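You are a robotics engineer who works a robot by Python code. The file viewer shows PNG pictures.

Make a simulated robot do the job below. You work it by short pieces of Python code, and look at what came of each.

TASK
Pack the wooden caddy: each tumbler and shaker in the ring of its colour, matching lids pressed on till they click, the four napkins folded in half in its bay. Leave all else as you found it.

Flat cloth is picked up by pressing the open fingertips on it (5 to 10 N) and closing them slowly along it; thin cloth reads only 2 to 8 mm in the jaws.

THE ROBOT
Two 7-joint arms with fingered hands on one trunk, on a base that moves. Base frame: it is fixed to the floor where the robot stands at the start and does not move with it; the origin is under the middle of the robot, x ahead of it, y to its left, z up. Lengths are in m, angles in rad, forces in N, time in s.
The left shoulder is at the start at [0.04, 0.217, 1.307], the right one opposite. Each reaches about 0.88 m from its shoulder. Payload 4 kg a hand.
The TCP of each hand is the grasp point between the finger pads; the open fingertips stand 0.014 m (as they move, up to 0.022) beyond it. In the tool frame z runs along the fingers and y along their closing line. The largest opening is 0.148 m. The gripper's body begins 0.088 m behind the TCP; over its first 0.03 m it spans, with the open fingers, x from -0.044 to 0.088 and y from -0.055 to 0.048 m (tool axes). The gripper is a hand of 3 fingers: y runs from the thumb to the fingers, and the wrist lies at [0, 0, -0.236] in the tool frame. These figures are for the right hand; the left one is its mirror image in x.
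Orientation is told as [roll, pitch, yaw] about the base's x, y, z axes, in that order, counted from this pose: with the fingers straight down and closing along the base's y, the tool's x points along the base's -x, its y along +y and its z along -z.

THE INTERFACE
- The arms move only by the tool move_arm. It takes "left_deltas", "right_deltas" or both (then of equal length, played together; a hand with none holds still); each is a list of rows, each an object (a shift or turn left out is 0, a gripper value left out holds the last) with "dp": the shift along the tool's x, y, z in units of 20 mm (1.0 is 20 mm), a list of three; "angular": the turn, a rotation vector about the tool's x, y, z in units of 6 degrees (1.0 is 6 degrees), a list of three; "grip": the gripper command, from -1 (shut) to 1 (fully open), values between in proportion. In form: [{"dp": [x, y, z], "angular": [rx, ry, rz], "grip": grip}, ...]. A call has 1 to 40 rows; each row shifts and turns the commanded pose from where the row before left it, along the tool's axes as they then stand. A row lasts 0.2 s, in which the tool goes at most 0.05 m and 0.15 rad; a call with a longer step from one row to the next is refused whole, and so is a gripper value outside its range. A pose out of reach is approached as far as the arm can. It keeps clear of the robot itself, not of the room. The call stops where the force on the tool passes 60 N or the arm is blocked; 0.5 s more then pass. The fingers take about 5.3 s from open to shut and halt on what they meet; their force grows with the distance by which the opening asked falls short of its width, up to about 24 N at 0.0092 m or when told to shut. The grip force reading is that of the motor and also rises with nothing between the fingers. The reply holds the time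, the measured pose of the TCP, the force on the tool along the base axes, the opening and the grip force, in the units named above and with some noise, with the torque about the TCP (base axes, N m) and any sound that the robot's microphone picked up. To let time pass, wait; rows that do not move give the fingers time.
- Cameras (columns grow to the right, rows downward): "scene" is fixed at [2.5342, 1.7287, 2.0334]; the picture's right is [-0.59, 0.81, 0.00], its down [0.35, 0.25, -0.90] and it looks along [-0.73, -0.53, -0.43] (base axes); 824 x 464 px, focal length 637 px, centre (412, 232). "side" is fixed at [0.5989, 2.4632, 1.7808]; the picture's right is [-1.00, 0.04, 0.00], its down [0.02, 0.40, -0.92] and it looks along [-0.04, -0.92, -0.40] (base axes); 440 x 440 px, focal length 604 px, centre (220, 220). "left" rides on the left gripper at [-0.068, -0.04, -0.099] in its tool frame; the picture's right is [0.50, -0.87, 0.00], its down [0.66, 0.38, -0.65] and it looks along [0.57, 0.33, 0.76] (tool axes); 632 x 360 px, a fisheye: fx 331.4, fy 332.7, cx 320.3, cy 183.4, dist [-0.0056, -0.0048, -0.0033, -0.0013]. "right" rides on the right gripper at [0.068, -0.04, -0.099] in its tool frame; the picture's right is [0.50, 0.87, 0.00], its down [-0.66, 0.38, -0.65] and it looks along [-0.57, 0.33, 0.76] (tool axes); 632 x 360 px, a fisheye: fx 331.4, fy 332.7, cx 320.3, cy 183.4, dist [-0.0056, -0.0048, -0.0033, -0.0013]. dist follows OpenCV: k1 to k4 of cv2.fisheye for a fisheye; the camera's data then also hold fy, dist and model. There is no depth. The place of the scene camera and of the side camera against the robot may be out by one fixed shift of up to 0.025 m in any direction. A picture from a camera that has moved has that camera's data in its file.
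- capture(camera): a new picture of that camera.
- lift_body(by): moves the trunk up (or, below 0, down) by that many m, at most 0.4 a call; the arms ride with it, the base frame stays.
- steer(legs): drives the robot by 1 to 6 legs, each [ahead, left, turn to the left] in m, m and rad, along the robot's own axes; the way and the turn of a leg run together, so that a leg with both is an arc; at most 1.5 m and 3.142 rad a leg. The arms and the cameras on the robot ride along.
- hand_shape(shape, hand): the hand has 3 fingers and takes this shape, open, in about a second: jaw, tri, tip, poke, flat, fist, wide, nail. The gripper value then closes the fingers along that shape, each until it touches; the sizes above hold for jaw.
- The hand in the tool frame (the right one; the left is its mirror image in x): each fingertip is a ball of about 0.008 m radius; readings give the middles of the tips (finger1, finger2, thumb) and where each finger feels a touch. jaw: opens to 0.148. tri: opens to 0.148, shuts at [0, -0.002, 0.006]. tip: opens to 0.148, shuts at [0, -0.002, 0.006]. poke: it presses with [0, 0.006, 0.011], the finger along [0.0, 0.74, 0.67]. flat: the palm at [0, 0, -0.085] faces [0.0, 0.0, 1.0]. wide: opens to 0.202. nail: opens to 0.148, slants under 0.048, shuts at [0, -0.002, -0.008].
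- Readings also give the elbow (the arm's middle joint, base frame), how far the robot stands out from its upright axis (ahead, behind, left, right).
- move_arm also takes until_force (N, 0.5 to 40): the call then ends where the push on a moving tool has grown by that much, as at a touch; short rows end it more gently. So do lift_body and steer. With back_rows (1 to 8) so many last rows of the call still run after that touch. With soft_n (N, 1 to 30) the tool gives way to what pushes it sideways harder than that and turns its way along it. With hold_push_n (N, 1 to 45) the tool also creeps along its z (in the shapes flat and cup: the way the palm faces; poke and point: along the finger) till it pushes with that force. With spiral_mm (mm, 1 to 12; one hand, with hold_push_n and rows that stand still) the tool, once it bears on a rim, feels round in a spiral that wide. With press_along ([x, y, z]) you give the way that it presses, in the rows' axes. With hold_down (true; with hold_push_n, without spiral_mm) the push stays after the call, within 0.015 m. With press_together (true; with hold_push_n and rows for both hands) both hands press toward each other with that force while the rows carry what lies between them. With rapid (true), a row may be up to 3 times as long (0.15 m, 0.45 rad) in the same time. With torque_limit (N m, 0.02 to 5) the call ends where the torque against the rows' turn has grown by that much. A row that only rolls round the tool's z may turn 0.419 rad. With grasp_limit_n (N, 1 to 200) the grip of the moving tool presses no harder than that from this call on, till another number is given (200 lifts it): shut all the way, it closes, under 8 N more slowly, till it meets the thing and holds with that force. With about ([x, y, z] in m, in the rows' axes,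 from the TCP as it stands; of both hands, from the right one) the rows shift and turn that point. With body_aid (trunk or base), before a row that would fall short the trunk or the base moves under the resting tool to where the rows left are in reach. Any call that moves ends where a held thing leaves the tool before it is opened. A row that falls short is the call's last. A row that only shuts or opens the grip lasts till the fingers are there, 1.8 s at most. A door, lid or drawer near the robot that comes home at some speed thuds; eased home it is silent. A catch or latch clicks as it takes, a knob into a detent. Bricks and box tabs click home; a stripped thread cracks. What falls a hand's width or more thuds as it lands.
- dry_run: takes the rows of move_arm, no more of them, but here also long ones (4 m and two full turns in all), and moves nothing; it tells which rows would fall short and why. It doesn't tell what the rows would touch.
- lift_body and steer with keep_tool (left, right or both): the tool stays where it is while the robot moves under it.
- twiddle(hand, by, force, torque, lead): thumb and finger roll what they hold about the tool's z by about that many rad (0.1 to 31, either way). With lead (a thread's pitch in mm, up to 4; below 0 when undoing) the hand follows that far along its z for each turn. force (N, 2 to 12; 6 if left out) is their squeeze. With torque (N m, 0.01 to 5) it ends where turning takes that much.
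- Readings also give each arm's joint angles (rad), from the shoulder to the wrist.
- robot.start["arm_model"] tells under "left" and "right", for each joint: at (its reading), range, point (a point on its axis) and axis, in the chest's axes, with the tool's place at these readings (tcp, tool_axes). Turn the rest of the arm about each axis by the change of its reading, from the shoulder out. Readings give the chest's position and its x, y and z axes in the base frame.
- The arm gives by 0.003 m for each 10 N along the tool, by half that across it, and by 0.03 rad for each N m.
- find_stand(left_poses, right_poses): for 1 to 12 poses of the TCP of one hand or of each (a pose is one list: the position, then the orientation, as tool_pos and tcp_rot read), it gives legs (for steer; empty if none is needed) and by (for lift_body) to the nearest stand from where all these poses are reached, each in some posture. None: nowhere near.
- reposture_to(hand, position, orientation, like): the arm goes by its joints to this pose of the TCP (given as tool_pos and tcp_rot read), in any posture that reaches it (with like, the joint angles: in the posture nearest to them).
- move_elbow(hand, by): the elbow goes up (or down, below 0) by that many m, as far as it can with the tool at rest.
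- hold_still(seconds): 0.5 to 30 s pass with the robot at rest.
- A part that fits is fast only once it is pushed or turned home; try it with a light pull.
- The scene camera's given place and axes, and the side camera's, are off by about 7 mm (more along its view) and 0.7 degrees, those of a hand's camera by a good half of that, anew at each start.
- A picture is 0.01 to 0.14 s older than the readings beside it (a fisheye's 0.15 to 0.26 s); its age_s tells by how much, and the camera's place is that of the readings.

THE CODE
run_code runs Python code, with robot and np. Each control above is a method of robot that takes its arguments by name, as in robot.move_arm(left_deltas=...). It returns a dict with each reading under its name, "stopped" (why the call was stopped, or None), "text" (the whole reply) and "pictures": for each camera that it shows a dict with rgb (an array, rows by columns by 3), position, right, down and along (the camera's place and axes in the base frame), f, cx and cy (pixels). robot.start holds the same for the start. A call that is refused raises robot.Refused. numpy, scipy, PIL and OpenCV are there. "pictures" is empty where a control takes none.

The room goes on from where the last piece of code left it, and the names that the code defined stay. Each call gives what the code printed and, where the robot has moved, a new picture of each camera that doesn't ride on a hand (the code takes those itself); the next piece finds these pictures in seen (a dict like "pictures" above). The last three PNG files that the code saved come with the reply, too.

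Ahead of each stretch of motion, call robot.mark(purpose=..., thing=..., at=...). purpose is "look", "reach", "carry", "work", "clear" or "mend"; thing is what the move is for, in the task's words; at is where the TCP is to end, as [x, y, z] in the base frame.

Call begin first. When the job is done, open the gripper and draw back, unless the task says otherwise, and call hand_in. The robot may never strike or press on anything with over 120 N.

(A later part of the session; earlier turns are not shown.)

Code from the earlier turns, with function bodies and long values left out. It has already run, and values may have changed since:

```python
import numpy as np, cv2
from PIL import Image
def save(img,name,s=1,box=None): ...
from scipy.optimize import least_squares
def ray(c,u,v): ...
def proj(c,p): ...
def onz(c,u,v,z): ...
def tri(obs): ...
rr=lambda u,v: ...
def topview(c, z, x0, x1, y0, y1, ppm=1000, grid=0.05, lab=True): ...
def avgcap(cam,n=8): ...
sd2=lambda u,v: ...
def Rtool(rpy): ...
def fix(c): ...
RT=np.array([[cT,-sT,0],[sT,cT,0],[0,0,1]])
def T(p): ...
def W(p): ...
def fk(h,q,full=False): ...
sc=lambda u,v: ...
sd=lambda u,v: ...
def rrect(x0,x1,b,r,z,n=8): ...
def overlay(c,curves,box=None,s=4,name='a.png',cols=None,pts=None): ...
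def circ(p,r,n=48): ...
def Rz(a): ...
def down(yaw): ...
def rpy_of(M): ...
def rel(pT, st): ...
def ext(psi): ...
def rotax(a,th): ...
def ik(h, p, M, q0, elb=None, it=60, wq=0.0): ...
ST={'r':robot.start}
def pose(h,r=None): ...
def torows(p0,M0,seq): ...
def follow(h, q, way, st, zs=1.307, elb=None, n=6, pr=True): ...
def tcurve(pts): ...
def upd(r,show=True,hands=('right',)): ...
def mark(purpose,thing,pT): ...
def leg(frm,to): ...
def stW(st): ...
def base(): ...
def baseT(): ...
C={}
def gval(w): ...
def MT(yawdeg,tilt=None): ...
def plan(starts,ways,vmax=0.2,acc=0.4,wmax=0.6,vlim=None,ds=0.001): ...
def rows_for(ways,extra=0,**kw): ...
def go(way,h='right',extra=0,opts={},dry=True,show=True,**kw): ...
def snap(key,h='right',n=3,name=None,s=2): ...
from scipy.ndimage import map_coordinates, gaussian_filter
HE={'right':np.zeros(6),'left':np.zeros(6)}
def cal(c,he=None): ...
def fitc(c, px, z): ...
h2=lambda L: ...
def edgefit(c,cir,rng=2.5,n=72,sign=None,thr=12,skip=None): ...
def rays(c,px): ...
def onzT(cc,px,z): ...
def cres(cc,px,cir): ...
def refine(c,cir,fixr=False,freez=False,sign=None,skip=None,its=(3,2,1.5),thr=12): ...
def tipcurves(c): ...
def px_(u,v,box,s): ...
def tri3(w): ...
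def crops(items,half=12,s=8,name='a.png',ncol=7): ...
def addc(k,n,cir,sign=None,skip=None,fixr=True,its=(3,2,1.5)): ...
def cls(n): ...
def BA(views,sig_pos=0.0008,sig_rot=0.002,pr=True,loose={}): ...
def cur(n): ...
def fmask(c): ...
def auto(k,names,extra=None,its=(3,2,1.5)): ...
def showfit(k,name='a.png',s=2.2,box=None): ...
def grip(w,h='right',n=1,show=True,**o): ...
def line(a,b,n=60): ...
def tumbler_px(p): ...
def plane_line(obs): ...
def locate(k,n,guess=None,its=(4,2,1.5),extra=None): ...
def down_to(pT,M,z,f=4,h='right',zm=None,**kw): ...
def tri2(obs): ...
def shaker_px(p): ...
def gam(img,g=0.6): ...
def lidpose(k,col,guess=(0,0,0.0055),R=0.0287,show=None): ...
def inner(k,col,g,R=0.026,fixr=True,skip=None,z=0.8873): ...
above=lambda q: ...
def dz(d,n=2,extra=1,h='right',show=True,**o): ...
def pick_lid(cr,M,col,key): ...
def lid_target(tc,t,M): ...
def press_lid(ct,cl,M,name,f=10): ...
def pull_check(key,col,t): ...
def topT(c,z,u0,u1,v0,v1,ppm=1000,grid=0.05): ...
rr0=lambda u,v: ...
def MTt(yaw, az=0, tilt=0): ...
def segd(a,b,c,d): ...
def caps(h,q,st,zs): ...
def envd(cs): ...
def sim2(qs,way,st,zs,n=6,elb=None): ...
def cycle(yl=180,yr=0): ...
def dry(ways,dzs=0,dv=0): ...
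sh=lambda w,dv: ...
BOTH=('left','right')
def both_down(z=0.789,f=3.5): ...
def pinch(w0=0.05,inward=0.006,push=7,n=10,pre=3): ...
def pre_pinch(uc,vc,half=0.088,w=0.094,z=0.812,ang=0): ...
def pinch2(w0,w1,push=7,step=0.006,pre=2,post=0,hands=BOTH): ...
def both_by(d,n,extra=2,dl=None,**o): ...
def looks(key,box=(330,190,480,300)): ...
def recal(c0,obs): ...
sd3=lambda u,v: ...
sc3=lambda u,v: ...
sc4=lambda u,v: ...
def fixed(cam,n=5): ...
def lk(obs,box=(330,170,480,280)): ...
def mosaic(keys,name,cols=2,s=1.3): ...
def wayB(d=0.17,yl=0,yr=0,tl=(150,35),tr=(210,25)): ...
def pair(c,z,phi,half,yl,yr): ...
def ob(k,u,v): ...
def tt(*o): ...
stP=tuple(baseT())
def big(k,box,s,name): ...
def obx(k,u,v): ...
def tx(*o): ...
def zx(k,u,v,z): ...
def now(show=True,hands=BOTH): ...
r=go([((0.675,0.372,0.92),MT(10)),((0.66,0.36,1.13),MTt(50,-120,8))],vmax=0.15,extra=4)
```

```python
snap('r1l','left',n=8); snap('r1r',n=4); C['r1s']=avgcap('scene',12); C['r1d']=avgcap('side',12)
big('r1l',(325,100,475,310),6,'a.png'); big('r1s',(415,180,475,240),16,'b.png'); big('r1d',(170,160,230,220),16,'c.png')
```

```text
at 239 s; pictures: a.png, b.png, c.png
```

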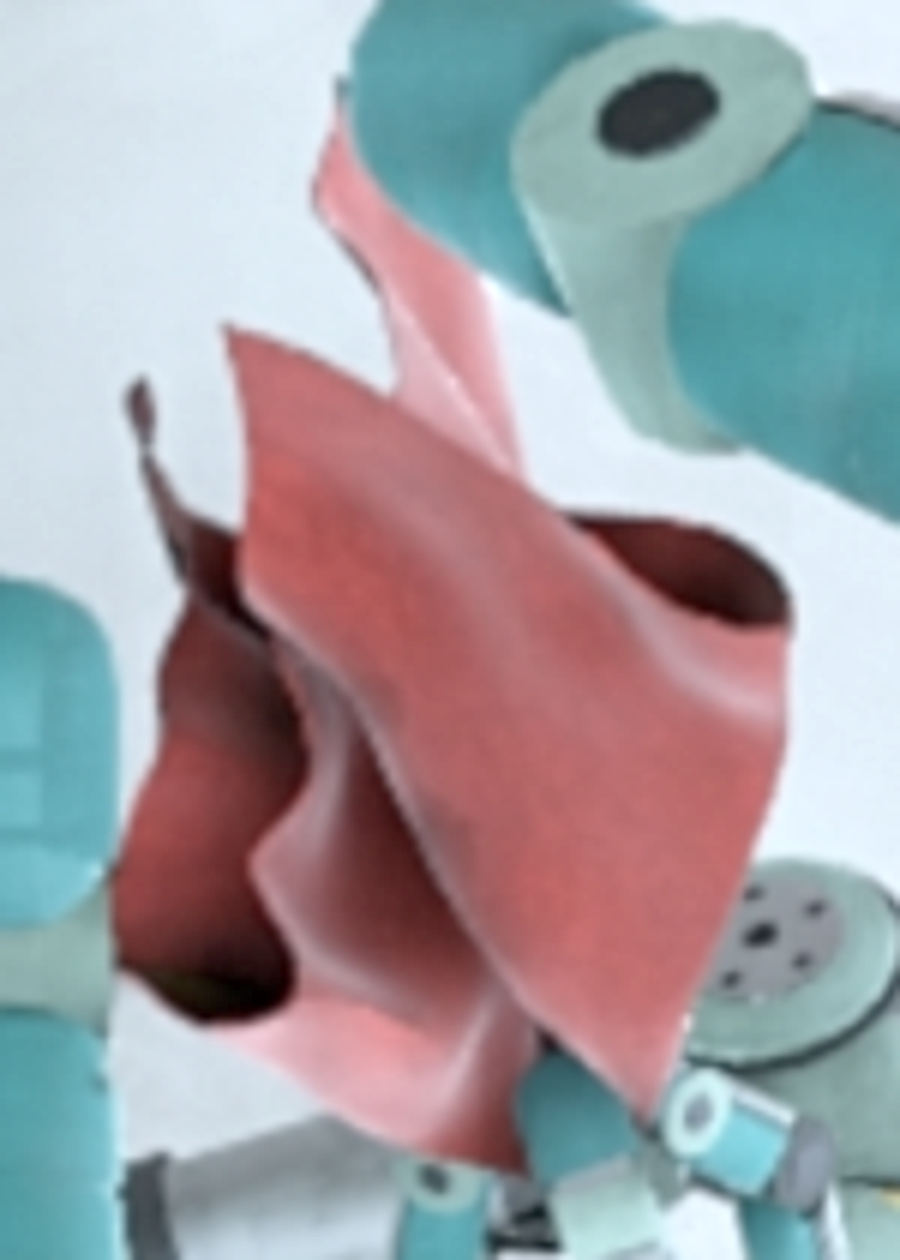

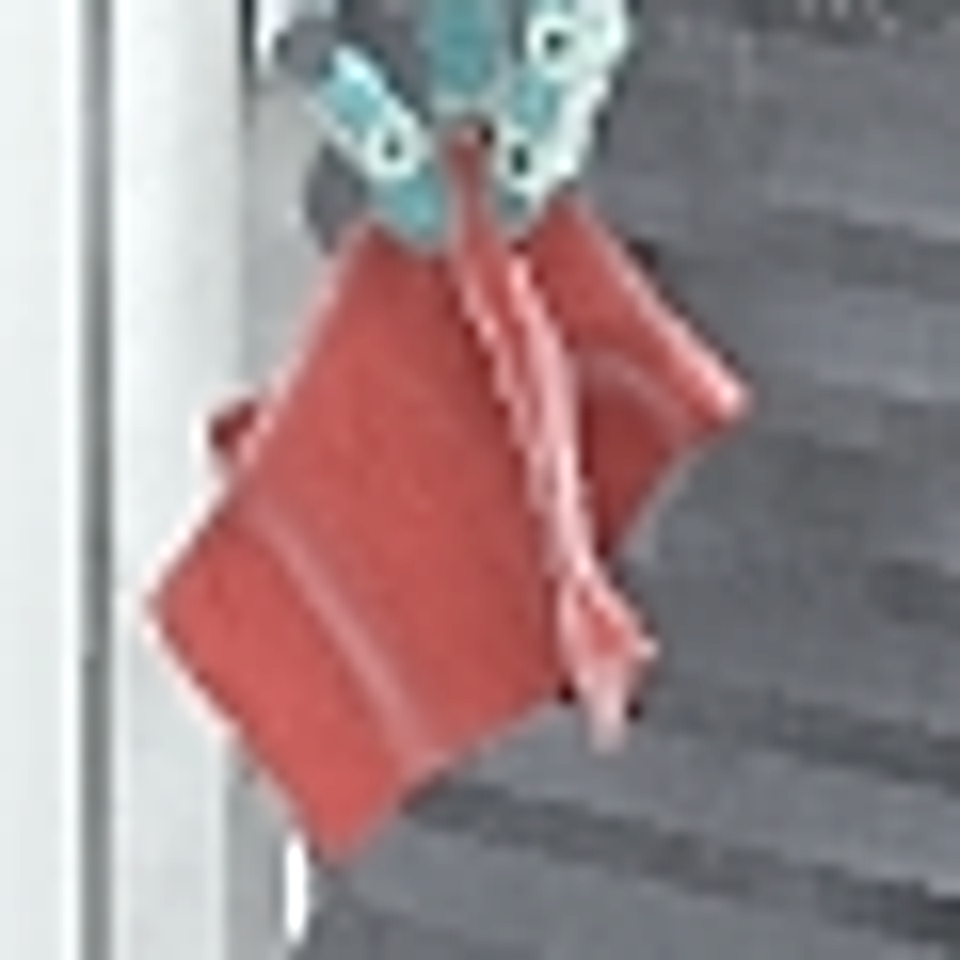

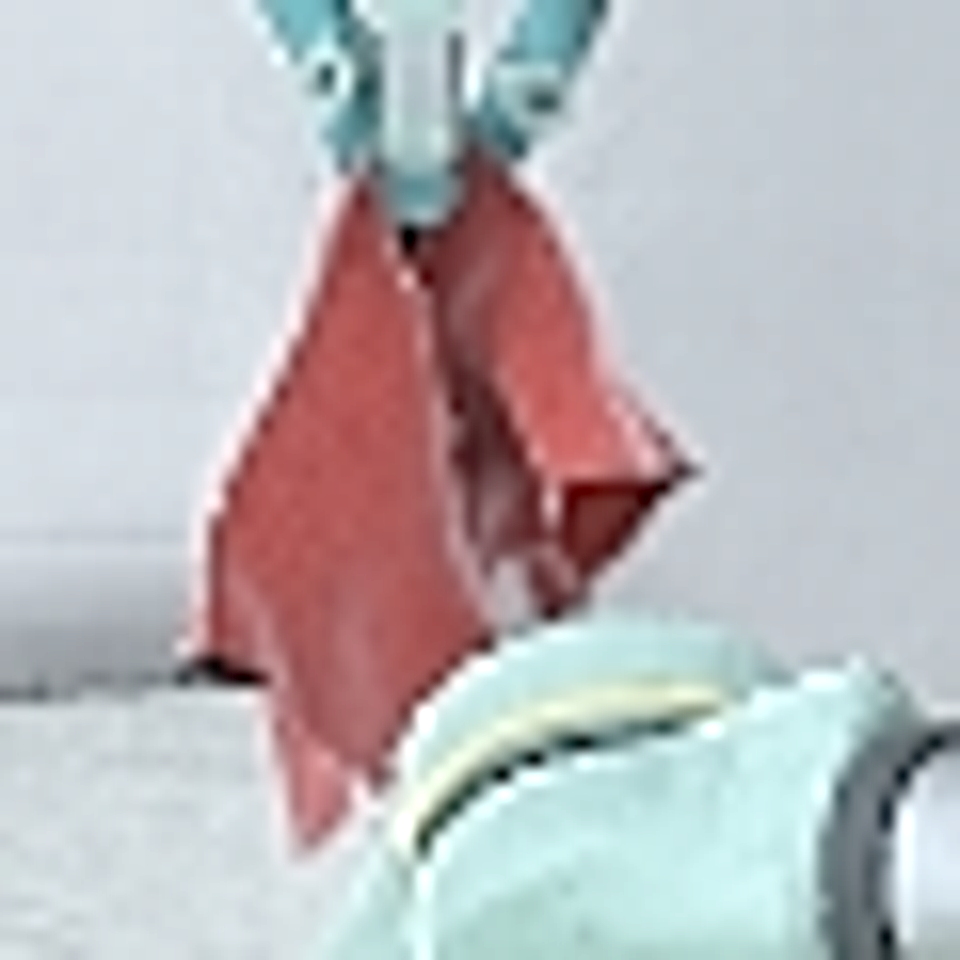

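```python
print(HE)
ZN=0.7815
obsR={'wFL':[('n9r',464,273)],'pNL':[('n9r',857,481)],'wFR':[('n9r',73,93),('q1r',93,275)],'kNR':[('n9r',77,124),('q1r',106,301)],
      'pNR':[('q1r',549,404)],'pFR':[('q1r',490,619)]}
obsL={'wNL':[('q5l',582,569),('q1l',123,270),('n9l',113,171),('q9l',589,147)],'wFL':[('q5l',878,526),('q1l',472,511),('q9l',817,37)],
      'kNL':[('q5l',902,517),('q1l',500,521)],'pNR':[('q5l',897,502),('q1l',521,502),('n9l',442,466)],'pNL':[('q1l',885,257)],
      'pFR':[('q1l',763,635)],'wNR':[('q1l',76,463),('n9l',6,351),('q9l',652,176)],'kNR':[('q5l',885,640)],'wFR':[('q5l',868,646)]}
fixedL=[((0.918,0.391,0.901),'q5l',1207,178),((0.918,0.391,0.901),'q1l',1192,483),((0.82,0.39,0.871),'q1l',1117,315),((0.82,0.475,0.871),'q3l',305,18),
        ((0.765,0.697,0.8205),'q3l',213,287),((0.82,0.475,0.871),'n9l',1190,327),((0.918,0.476,0.901),'n9l',1196,487),((1.017,0.476,0.901),'n9l',1166,570)]
names=sorted(set(obsR)|set(obsL)); X0=[]
for n in names:
    k,u,v=(obsR.get(n) or obsL[n])[0]; X0.append(T(onz(cal(C[k]),*h2([(u,v)])[0],ZN))[:2])
def resid(x,show=False):
    he=x[:6];P=x[6:].reshape(-1,2);o=[]
    for i,n in enumerate(names):
        p=W([*P[i],ZN])
        for k,u,v in obsR.get(n,[]): o.append(proj(cal(C[k]),p)-h2([(u,v)])[0])
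        for k,u,v in obsL.get(n,[]): o.append(proj(cal(C[k],he),p)-h2([(u,v)])[0])
    for p,k,u,v in fixedL: o.append(proj(cal(C[k],he),W(p))-h2([(u,v)])[0])
    if show: print(np.round(o,1).tolist())
    return np.r_[np.ravel(o),he[:3]/0.004,he[3:]/0.008]
sol=least_squares(resid,np.r_[np.zeros(6),np.ravel(X0)],loss='soft_l1')
resid(sol.x,True); print(np.round(sol.x[:6],4)); print({n:np.round(p,3).tolist() for n,p in zip(names,sol.x[6:].reshape(-1,2))})
```

```text
{'right': array([-0.0045,  0.0025,  0.0001,  0.0004, -0.0026, -0.0103]), 'left': array([0., 0., 0., 0., 0., 0.])}
[[-0.6, 0.2], [0.3, 0.3], [0.0, -0.1], [-0.2, 0.2], [-0.2, -0.5], [0.1, 1.2], [-0.4, -0.4], [1.7, 2.1], [-0.5, 0.5], [-0.1, 1.0], [-0.0, -0.9], [-0.6, -0.1], [-0.2, -0.3], [-0.9, 0.3], [-0.1, -0.7], [0.2, -0.9], [-1.5, -0.0], [0.0, -0.3], [-0.1, -0.1], [0.7, -0.8], [-0.0, 1.4], [0.4, 0.8], [0.5, -0.8], [-0.4, 1.2], [-0.1, 0.5], [0.4, -0.5], [0.1, 0.9], [7.7, 4.1], [-0.0, 4.2], [1.2, -3.3], [-0.7, -2.0], [1.2, 1.1], [-4.6, -7.0], [-0.8, 0.8], [2.6, 0.6]]
[-0.0025  0.0052  0.0036 -0.0021 -0.0019  0.0047]
{'kNL': [0.81, 0.049], 'kNR': [0.803, -0.194], 'pFR': [1.057, 0.069], 'pNL': [0.811, 0.323], 'pNR': [0.805, 0.075], 'wFL': [0.79, 0.046], 'wFR': [0.786, -0.199], 'wNL': [0.539, 0.053], 'wNR': [0.535, -0.192]}
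at 239 s; pictures: none, as the robot has not moved
```

```python
def teal(im):
    im=im.astype(float); return (im[...,1]-im[...,0])/(im.sum(-1)/3+10)
def tipfeat(k):
    t=gaussian_filter(teal(C[k]['rgb']),0.6); t=cv2.resize(t,None,fx=4,fy=4,interpolation=cv2.INTER_CUBIC); return t
ims=[]
for k in ('q6r','q6l'):
    im=C[k]['rgb'] if k=='q6l' else C[k]['rgb'][:,::-1]
    a=np.array(Image.fromarray(np.ascontiguousarray(im)).crop((150,50,490,290)).resize((340*4,240*4),Image.BICUBIC)); ims.append(gam(a))
for a in ims:
    for x in range(0,a.shape[1],40): a[::4,x]=(255,255,0)
    for y in range(0,a.shape[0],40): a[y,::4]=(255,255,0)
Image.fromarray(ims[0]).save('a.png'); Image.fromarray(ims[1]).save('b.png')
print(C['q6r']['tips'],C['q6l']['tips'],C['q6r']['cx'],C['q6r']['cy'],C['q6l']['cx'],C['q6l']['cy'])
```

```text
[[0.0455, 0.0264, 0.0061], [-0.0451, 0.0266, 0.0063], [0.0002, -0.0529, 0.0053]] [[-0.0457, 0.0261, 0.0063], [0.0453, 0.0264, 0.0064], [0.0004, -0.0533, 0.0065]] 320.3 183.4 320.3 183.4
at 239 s; pictures: a.png, b.png
```

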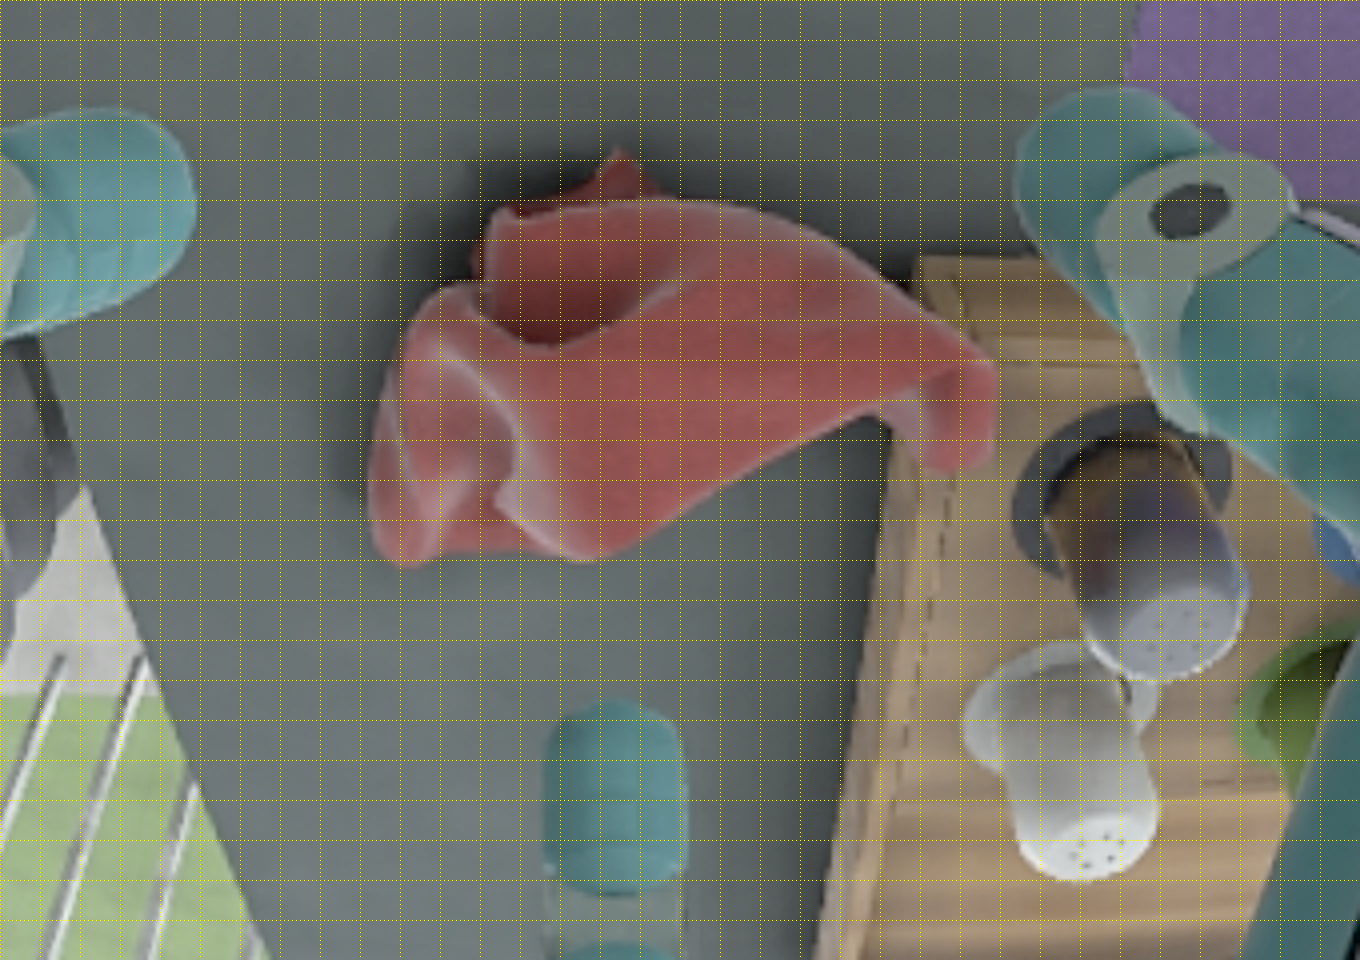

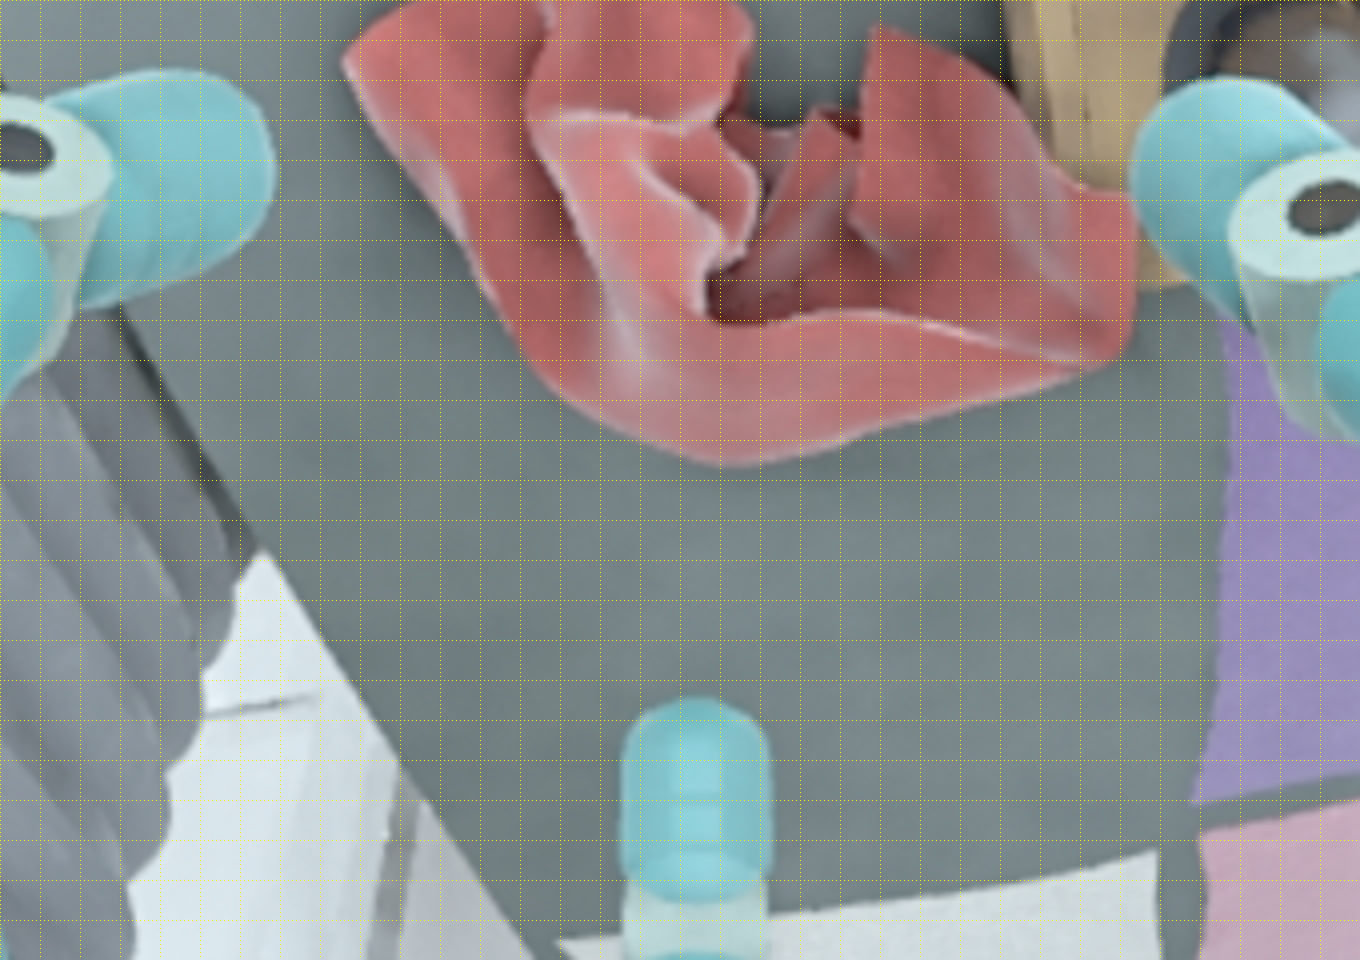

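```python
fR=np.array([[197,107],[1013,87],[616,702]],float); fL=np.array([[276,69],[1131,77],[697,697]],float)
tpR=np.array([[0.0453,0.0263,0.0062],[0,-0.053,0.006],[-0.0453,0.0263,0.0062]]); tpL=tpR*[-1,1,1]
pR,MRr=C['q6r']['tool']; pL,MLl=C['q6l']['tool']
cR=np.array([proj(cal(C['q6r']),pR+MRr@t) for t in tpR]); cRm=cR*[-1,1]+[631,0]
cLobs=cRm+(fL-fR)/4
print(cRm,cLobs)
def resid2(x,show=False):
    o=resid(x,show); e=np.array([proj(cal(C['q6l'],x[:6]),pL+MLl@t) for t in tpL])-cLobs
    if show: print('tips',np.round(e,1).tolist())
    return np.r_[o,e.ravel()*1.0]
sol=least_squares(resid2,sol.x,loss='soft_l1'); resid2(sol.x,True); print(np.round(sol.x[:6],4))
HE['left']=sol.x[:6]
print('Ka',tx(('r1l',228,325),('r1s',605,745)),tx(('r1l',228,325),('r1s',650,655)))
print('Kb',tx(('r1l',140,380),('r1s',605,745)),tx(('r1l',140,380),('r1s',650,655)))
print('Kc',tx(('r1l',342,80),('r1s',335,865)),tx(('r1l',342,80),('r1d',305,855)),tx(('r1s',335,865),('r1d',305,855)))
print('lobe1',tx(('r1l',790,620),('r1s',150,610),('r1d',185,675)))
print('lobe2',tx(('r1l',200,1015),('r1s',745,405)),tx(('r1s',745,405),('r1d',700,470)),tx(('r1s',745,405),('r1d',560,485)))
print('Ka edge kink',tx(('r1l',245,590),('r1s',650,655)),tx(('r1l',245,590),('r1s',575,590)),tx(('r1l',245,590),('r1d',490,620)))
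```

```text
[[175.6203  99.5526]
 [424.5258  94.8778]
 [302.442  239.4934]] [[195.3703  90.0526]
 [454.0258  92.3778]
 [322.692  238.2434]]
[[-0.4, 0.1], [0.2, 0.3], [0.1, -0.1], [-0.1, 0.2], [-0.0, -0.3], [0.3, 1.2], [-0.6, -0.0], [2.3, 2.2], [-0.5, 0.5], [0.5, 1.4], [0.2, -0.6], [-1.1, 0.4], [-0.6, 0.0], [-0.5, 0.7], [-0.0, -0.4], [-0.5, -0.5], [-1.0, -1.0], [0.1, -0.3], [-0.1, -0.1], [0.8, -0.6], [-0.3, 0.8], [0.2, 0.7], [0.4, -0.5], [-0.3, 0.2], [-0.3, 0.3], [0.2, -0.5], [0.5, 0.2], [9.0, 5.2], [0.2, 6.8], [1.4, -1.2], [-2.5, -1.8], [0.6, 1.1], [-3.8, -5.3], [-0.3, 2.9], [2.8, 2.3]]
tips [[1.8, 2.2], [-1.8, -1.5], [1.2, -0.8]]
[ 0.0004  0.0031  0.0052 -0.0061 -0.0065  0.0035]
Ka ([0.663, 0.405, 0.986], 0.6) ([0.659, 0.41, 0.996], 15.6)
Kb ([0.65, 0.4, 0.984], 4.7) ([0.645, 0.405, 0.994], 9.9)
Kc ([0.688, 0.343, 0.953], 2.8) ([0.688, 0.351, 0.956], 0.7) ([0.689, 0.343, 0.952], 0.3)
lobe1 ([0.724, 0.338, 1.034], 32.9)
lobe2 ([0.627, 0.425, 1.069], 2.0) ([0.61, 0.416, 1.063], 1.0) ([0.642, 0.431, 1.072], 0.5)
Ka edge kink ([0.656, 0.415, 1.015], 6.0) ([0.648, 0.389, 1.02], 2.0) ([0.649, 0.386, 1.023], 2.8)
at 239 s; pictures: none, as the robot has not moved
```

```python
print('e1',tx(('r1s',425,775),('r1l',315,205)),tx(('r1s',425,775),('r1d',355,785)),tx(('r1s',425,775),('r1l',315,205),('r1d',355,785)))
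print('e1b',tx(('r1s',550,705),('r1l',392,390)),tx(('r1s',500,730),('r1l',385,300)))
print('e2',tx(('r1s',150,610),('r1d',185,675)),tx(('r1s',150,610),('r1d',262,690)),tx(('r1s',150,610),('r1l',520,470)),tx(('r1s',150,610),('r1l',490,280)))
print('e2',tx(('r1s',235,740),('r1l',490,285)),tx(('r1s',235,740),('r1d',265,710)))
qs0={h:np.array(ST['r'][h+'_joint angles']) for h in BOTH}
Rr=(T(pose('right')[0]),RT.T@pose('right')[1])
for yaw in (40,):
  wy=[('pre',{'left':((0.68,0.44,0.965),MTt(yaw,100,85)),'right':Rr}),('in',{'left':((0.686,0.355,0.974),MTt(yaw,100,85)),'right':Rr}),
    ('up',{'left':((0.68,0.44,1.16),MTt(yaw,120,15)),'right':((0.66,0.27,1.13),MTt(60,-90,30))})]
  sim2(qs0,wy,stP,1.2563)
  print(dry({h:[w[1][h] for w in wy] for h in BOTH})[:300])
cs=[np.array([W(p) for p in circ(np.array([*c,0.901]),0.029)]) for c in [(1.015,0.391),(0.918,0.391),(1.017,0.476),(0.918,0.476)]] if False else None
th=np.linspace(0,2*np.pi,40)
cs=[W(np.c_[c[0]+0.029*np.cos(th),c[1]+0.029*np.sin(th),np.full(40,0.901)]) for c in [(1.015,0.391),(0.918,0.391),(1.017,0.476),(0.918,0.476)]]
overlay(cal(C['r1r']),cs,box=(50,0,280,160),s=5,name='a.png'); overlay(cal(C['q6l']),cs,box=(420,0,632,150),s=5,name='b.png');
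```

```text
e1 ([0.676, 0.362, 0.974], 0.2) ([0.68, 0.363, 0.977], 0.2) ([0.678, 0.362, 0.975], 1.8)
e1b ([0.68, 0.397, 1.003], 0.4) ([0.682, 0.385, 0.992], 1.4)
e2 ([0.706, 0.303, 1.0], 4.5) ([0.687, 0.293, 0.991], 4.4) ([0.69, 0.297, 1.023], 10.2) ([0.69, 0.29, 1.003], 5.2)
e2 ([0.698, 0.322, 0.991], 6.7) ([0.693, 0.317, 0.98], 0.3)
pre arms 0.134 fing-fing
    left  [ 0.33  0.93 -0.84  1.93 -0.85  0.68 -1.32] err 0.000 mg 0.59(j4) elb [0.43 0.85 1.04] 0.107 fing-cup
    right [ 1.55  0.24 -1.17  2.05  2.48 -2.3   0.17] err 0.000 mg 0.38(j5) elb [0.67 0.07 1.26] 0.246 up-wall
in arms 0.093 fing-fing
    left  [ 0.52  0.8  -1.07  1.98 -0.99  0.42 -1.03] err 0.000 mg 0.54(j4) elb [0.49 0.81 1.03] 0.1 cam-cup
    right [ 1.55  0.24 -1.17  2.05  2.48 -2.3   0.17] err 0.000 mg 0.38(j5) elb [0.67 0.07 1.26] 0.246 up-wall
up arms 0.009 fing-fing
    left  [ 2.67  0.31 -2.56  2.19 -0.85  0.66 -0.06] err 0.069 mg 0.01(j3) elb [0.51 0.67 1.56] 0.138 fing-cup
    right [ 1.14  0.56 -0.66  2.2   2.51 -2.25 -0.32] err 0.000 mg 0.31(j4) elb [ 0.61 -0.05  1.14] 0.129 up-wall
every row is in reach
left fingertips at the last pose, as now bent (base frame): [[0.62, 0.564, 1.149], [0.581, 0.521, 1.152], [0.636, 0.511, 1.163]]
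right fingertips at the last pose, as now bent (base frame): [[0.605, 0.359, 1.121], [0.612, 0.372, 1.128], [0.621, 0.362, 1.122]]
at 239 s; pictures: scene, side, a.png, b.png
```

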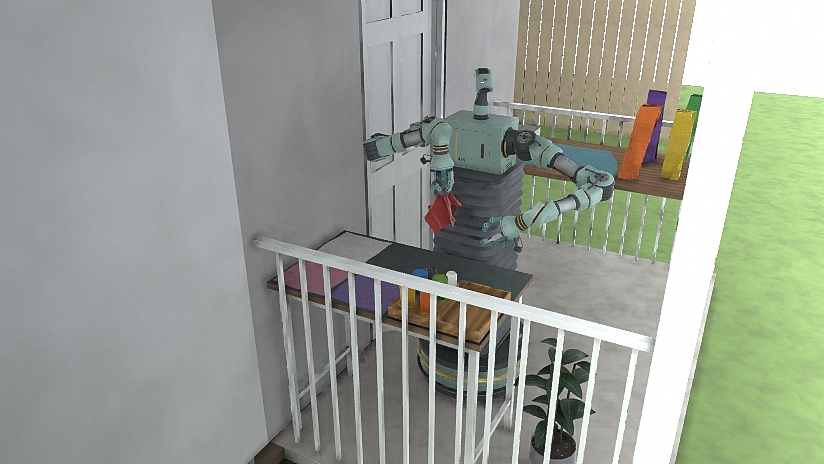

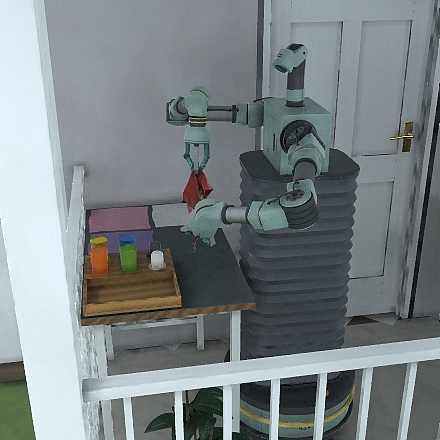

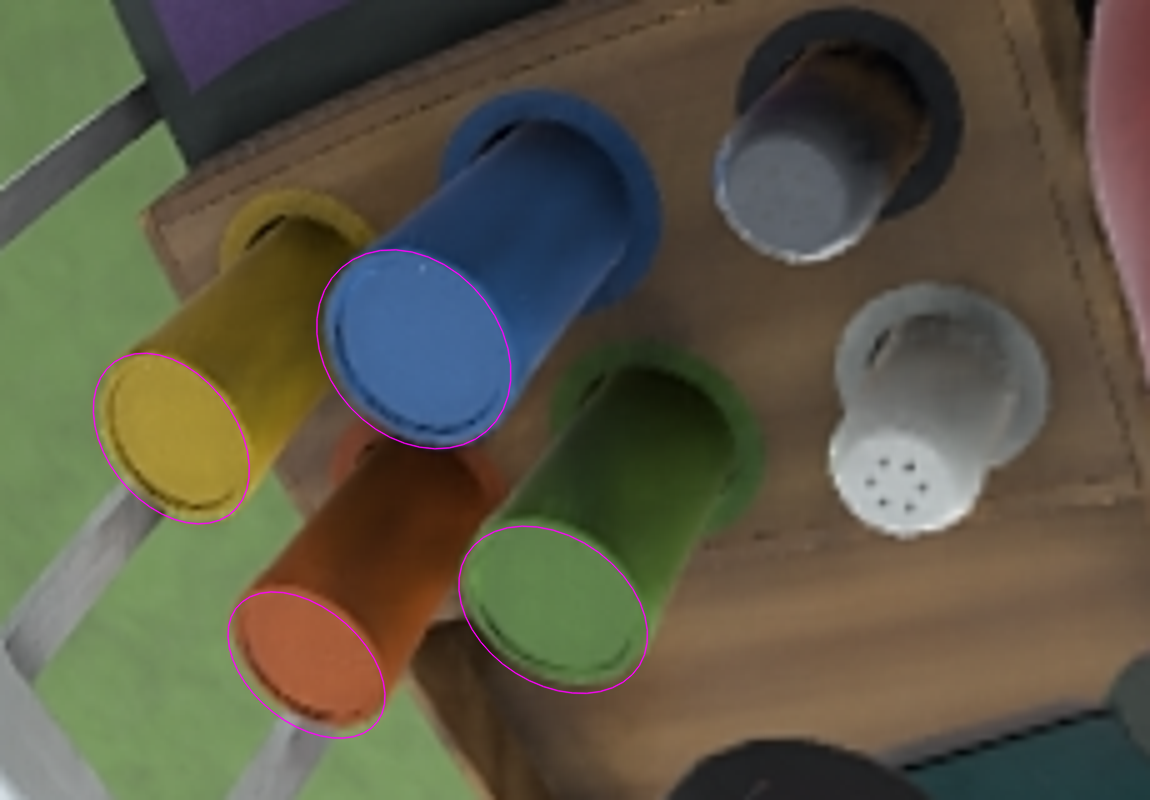

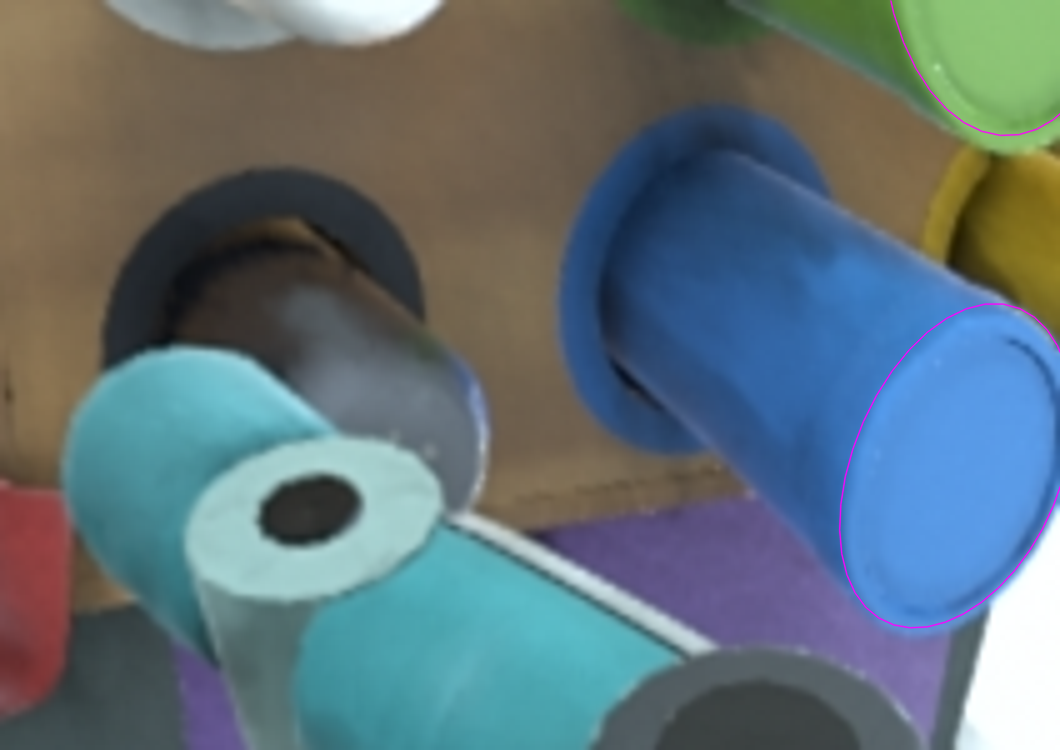

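```python
Mg=MTt(48,108,87)
way=[((0.662,0.46,0.945),MTt(55,104,80),0.055),((0.683,0.365,0.938),Mg,0.055),((0.687,0.349,0.973),Mg,0.055)]
sim2(qs0,[(str(i),{'left':w[:2],'right':Rr}) for i,w in enumerate(way)],stP,1.2563)
mark('reach','red napkin: lowest hanging corner',way[-1][0])
go(way,h='left',vmax=0.15,wmax=0.7,vlim=[None,0.1,0.05],extra=3)
looks('r2',box=(370,170,520,280))
```

```text
0 arms 0.157 fing-fing
    left  [ 0.28  1.03 -0.88  2.01 -0.83  0.53 -1.1 ] err 0.000 mg 0.50(j4) elb [0.41 0.87 1.06] 0.117 fing-cup
    right [ 1.55  0.24 -1.17  2.05  2.48 -2.3   0.17] err 0.000 mg 0.38(j5) elb [0.67 0.07 1.26] 0.246 up-wall
1 arms 0.131 fing-fing
    left  [ 0.3   0.75 -0.94  1.95 -0.95  0.34 -1.18] err 0.000 mg 0.56(j4) elb [0.44 0.8  0.99] 0.081 cam-cup
    right [ 1.55  0.24 -1.17  2.05  2.48 -2.3   0.17] err 0.000 mg 0.38(j5) elb [0.67 0.07 1.26] 0.246 up-wall
2 arms 0.094 fing-fing
    left  [ 0.47  0.79 -1.11  2.05 -0.96  0.16 -0.98] err 0.000 mg 0.47(j4) elb [0.47 0.81 1.02] 0.085 cam-cup
    right [ 1.55  0.24 -1.17  2.05  2.48 -2.3   0.17] err 0.000 mg 0.38(j5) elb [0.67 0.07 1.26] 0.246 up-wall
rows 21
t 242.9 stopped: None | base [0.2293, 0.3989, 0.112] chest z 1.2584
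  left T [0.6868 0.3482 0.9741] rpy [-86.6  30.4  19.8] F [2.6, -2.2, 3.0] M [0.57, 0.22, -0.25] w 0.054 gf 0.2 q [0.466, 0.805, -1.122, 2.066, -0.911, 0.138, -1.021] elb [0.48 0.81 1.02]
  extra {'left_mean force': [2.71, -2.03, 3.04], 'right_mean force': [-0.28, -0.16, -0.3], "left joints allow a turn about the tool's z of": [2.269, -6.283], 'stops so far': '1, the hardest at 64 N'}
at 244 s; pictures: scene, side, a.png, b.png, c.png
```

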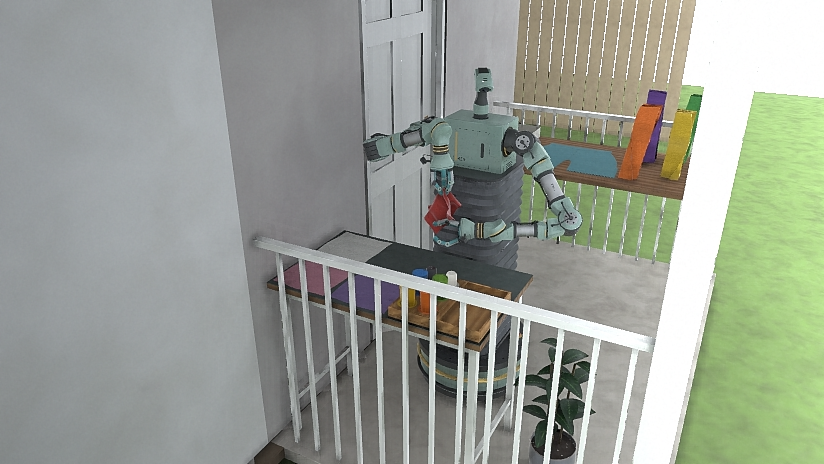

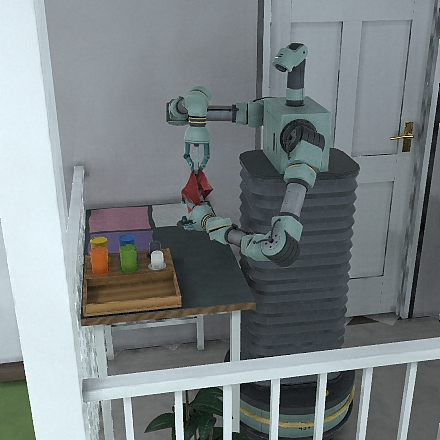

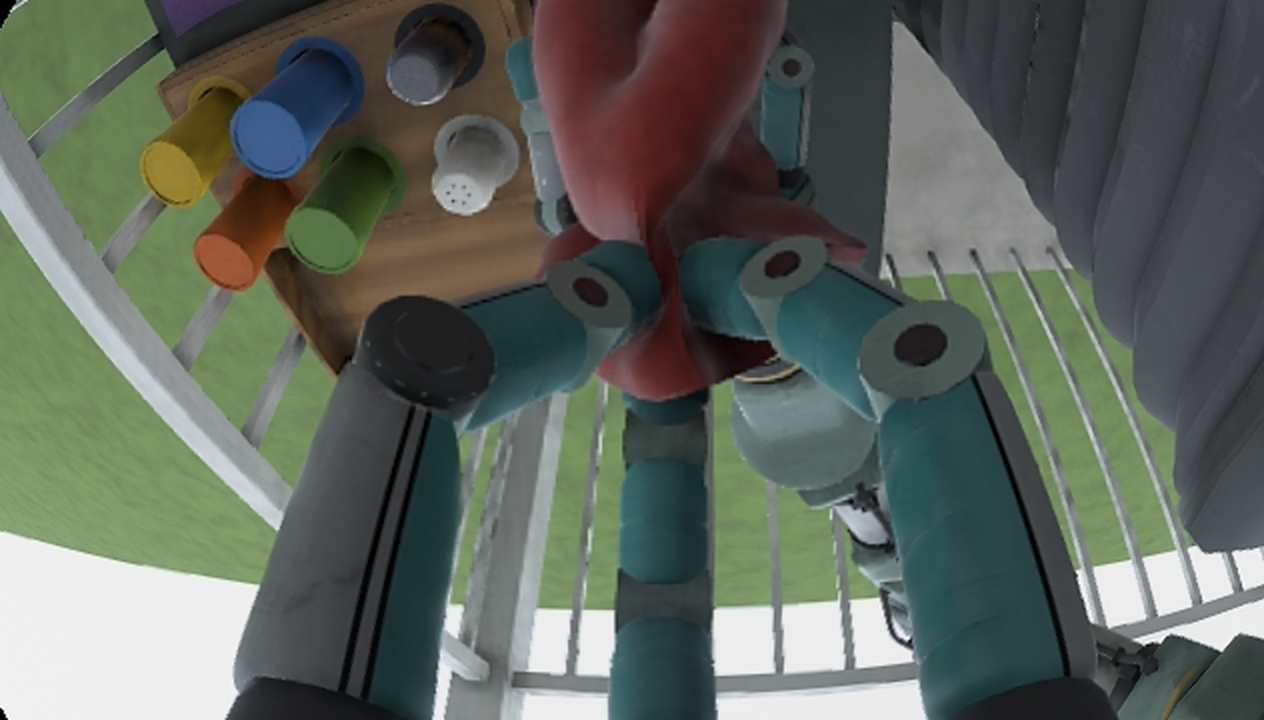

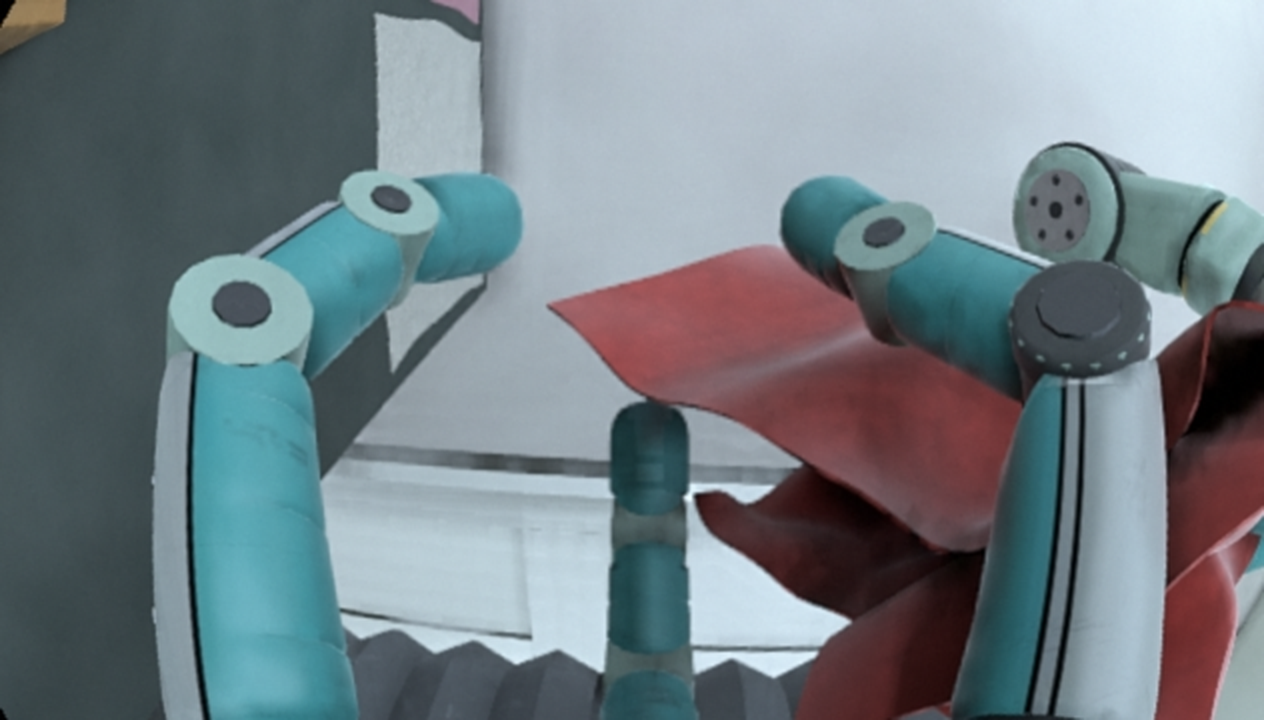

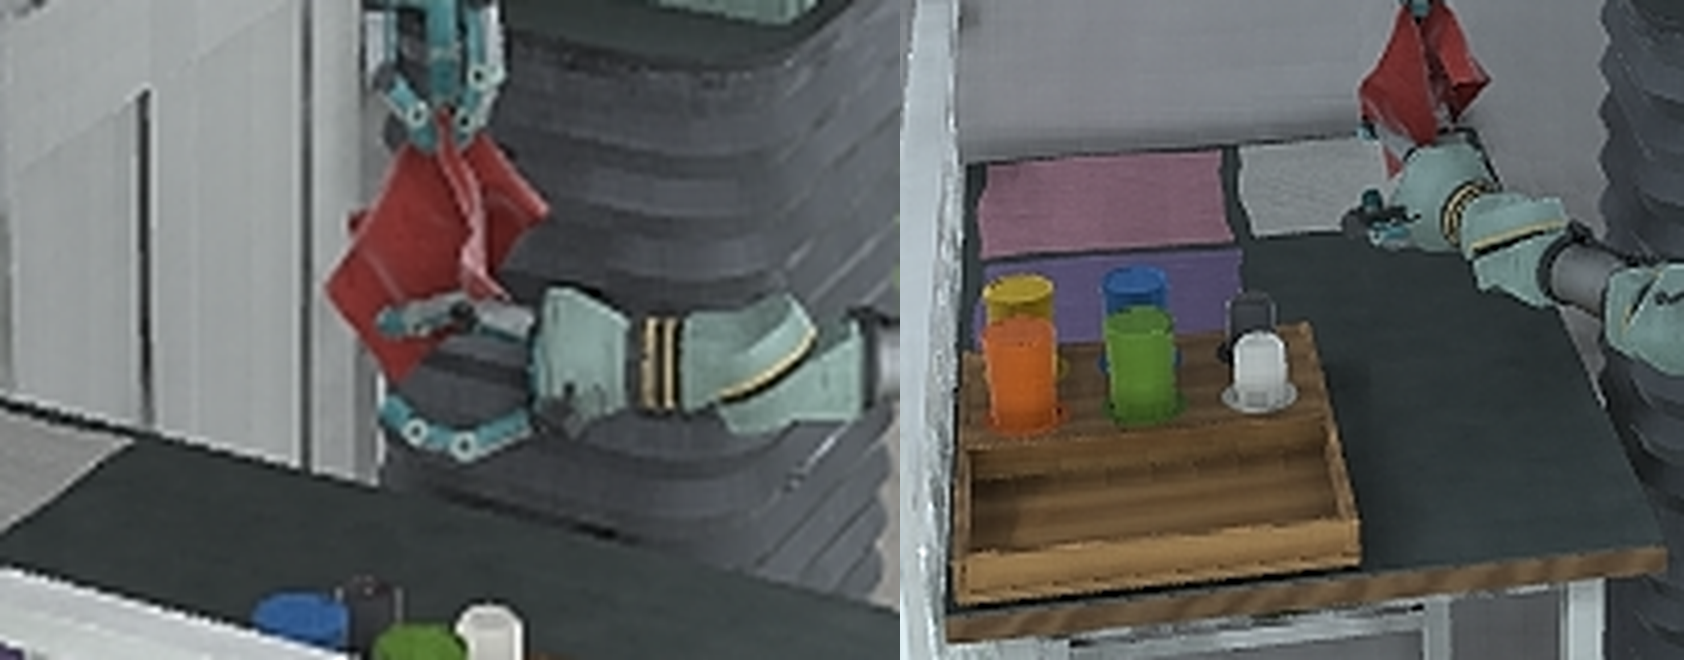

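```python
r=upd(robot.move_arm(left_deltas=[{'grip':-1},{},{},{}],grasp_limit_n=10),True,('left',))
print(r['left_fingertips'],r.get('left_touch'))
looks('r3',box=(370,170,520,280))
```

```text
t 246.8 stopped: None | base [0.2293, 0.3989, 0.112] chest z 1.2584
  left T [0.6869 0.3483 0.974 ] rpy [-86.6  30.4  19.8] F [2.5, -1.8, 3.2] M [0.59, 0.24, -0.26] w 0.0 gf 10.1 q [0.466, 0.805, -1.121, 2.066, -0.911, 0.14, -1.021] elb [0.48 0.81 1.02]
  extra {'left_mean force': [2.71, -1.92, 3.03], 'right_mean force': [-0.32, -0.15, -0.33], "left joints allow a turn about the tool's z of": [2.269, -6.283], 'stops so far': '1, the hardest at 64 N'}
[[-0.0054, 0.0023, 0.0068], [0.009, 0.0064, 0.0081], [0.0007, -0.0061, 0.0073]] None
at 247 s; pictures: scene, side, a.png, b.png, c.png
```

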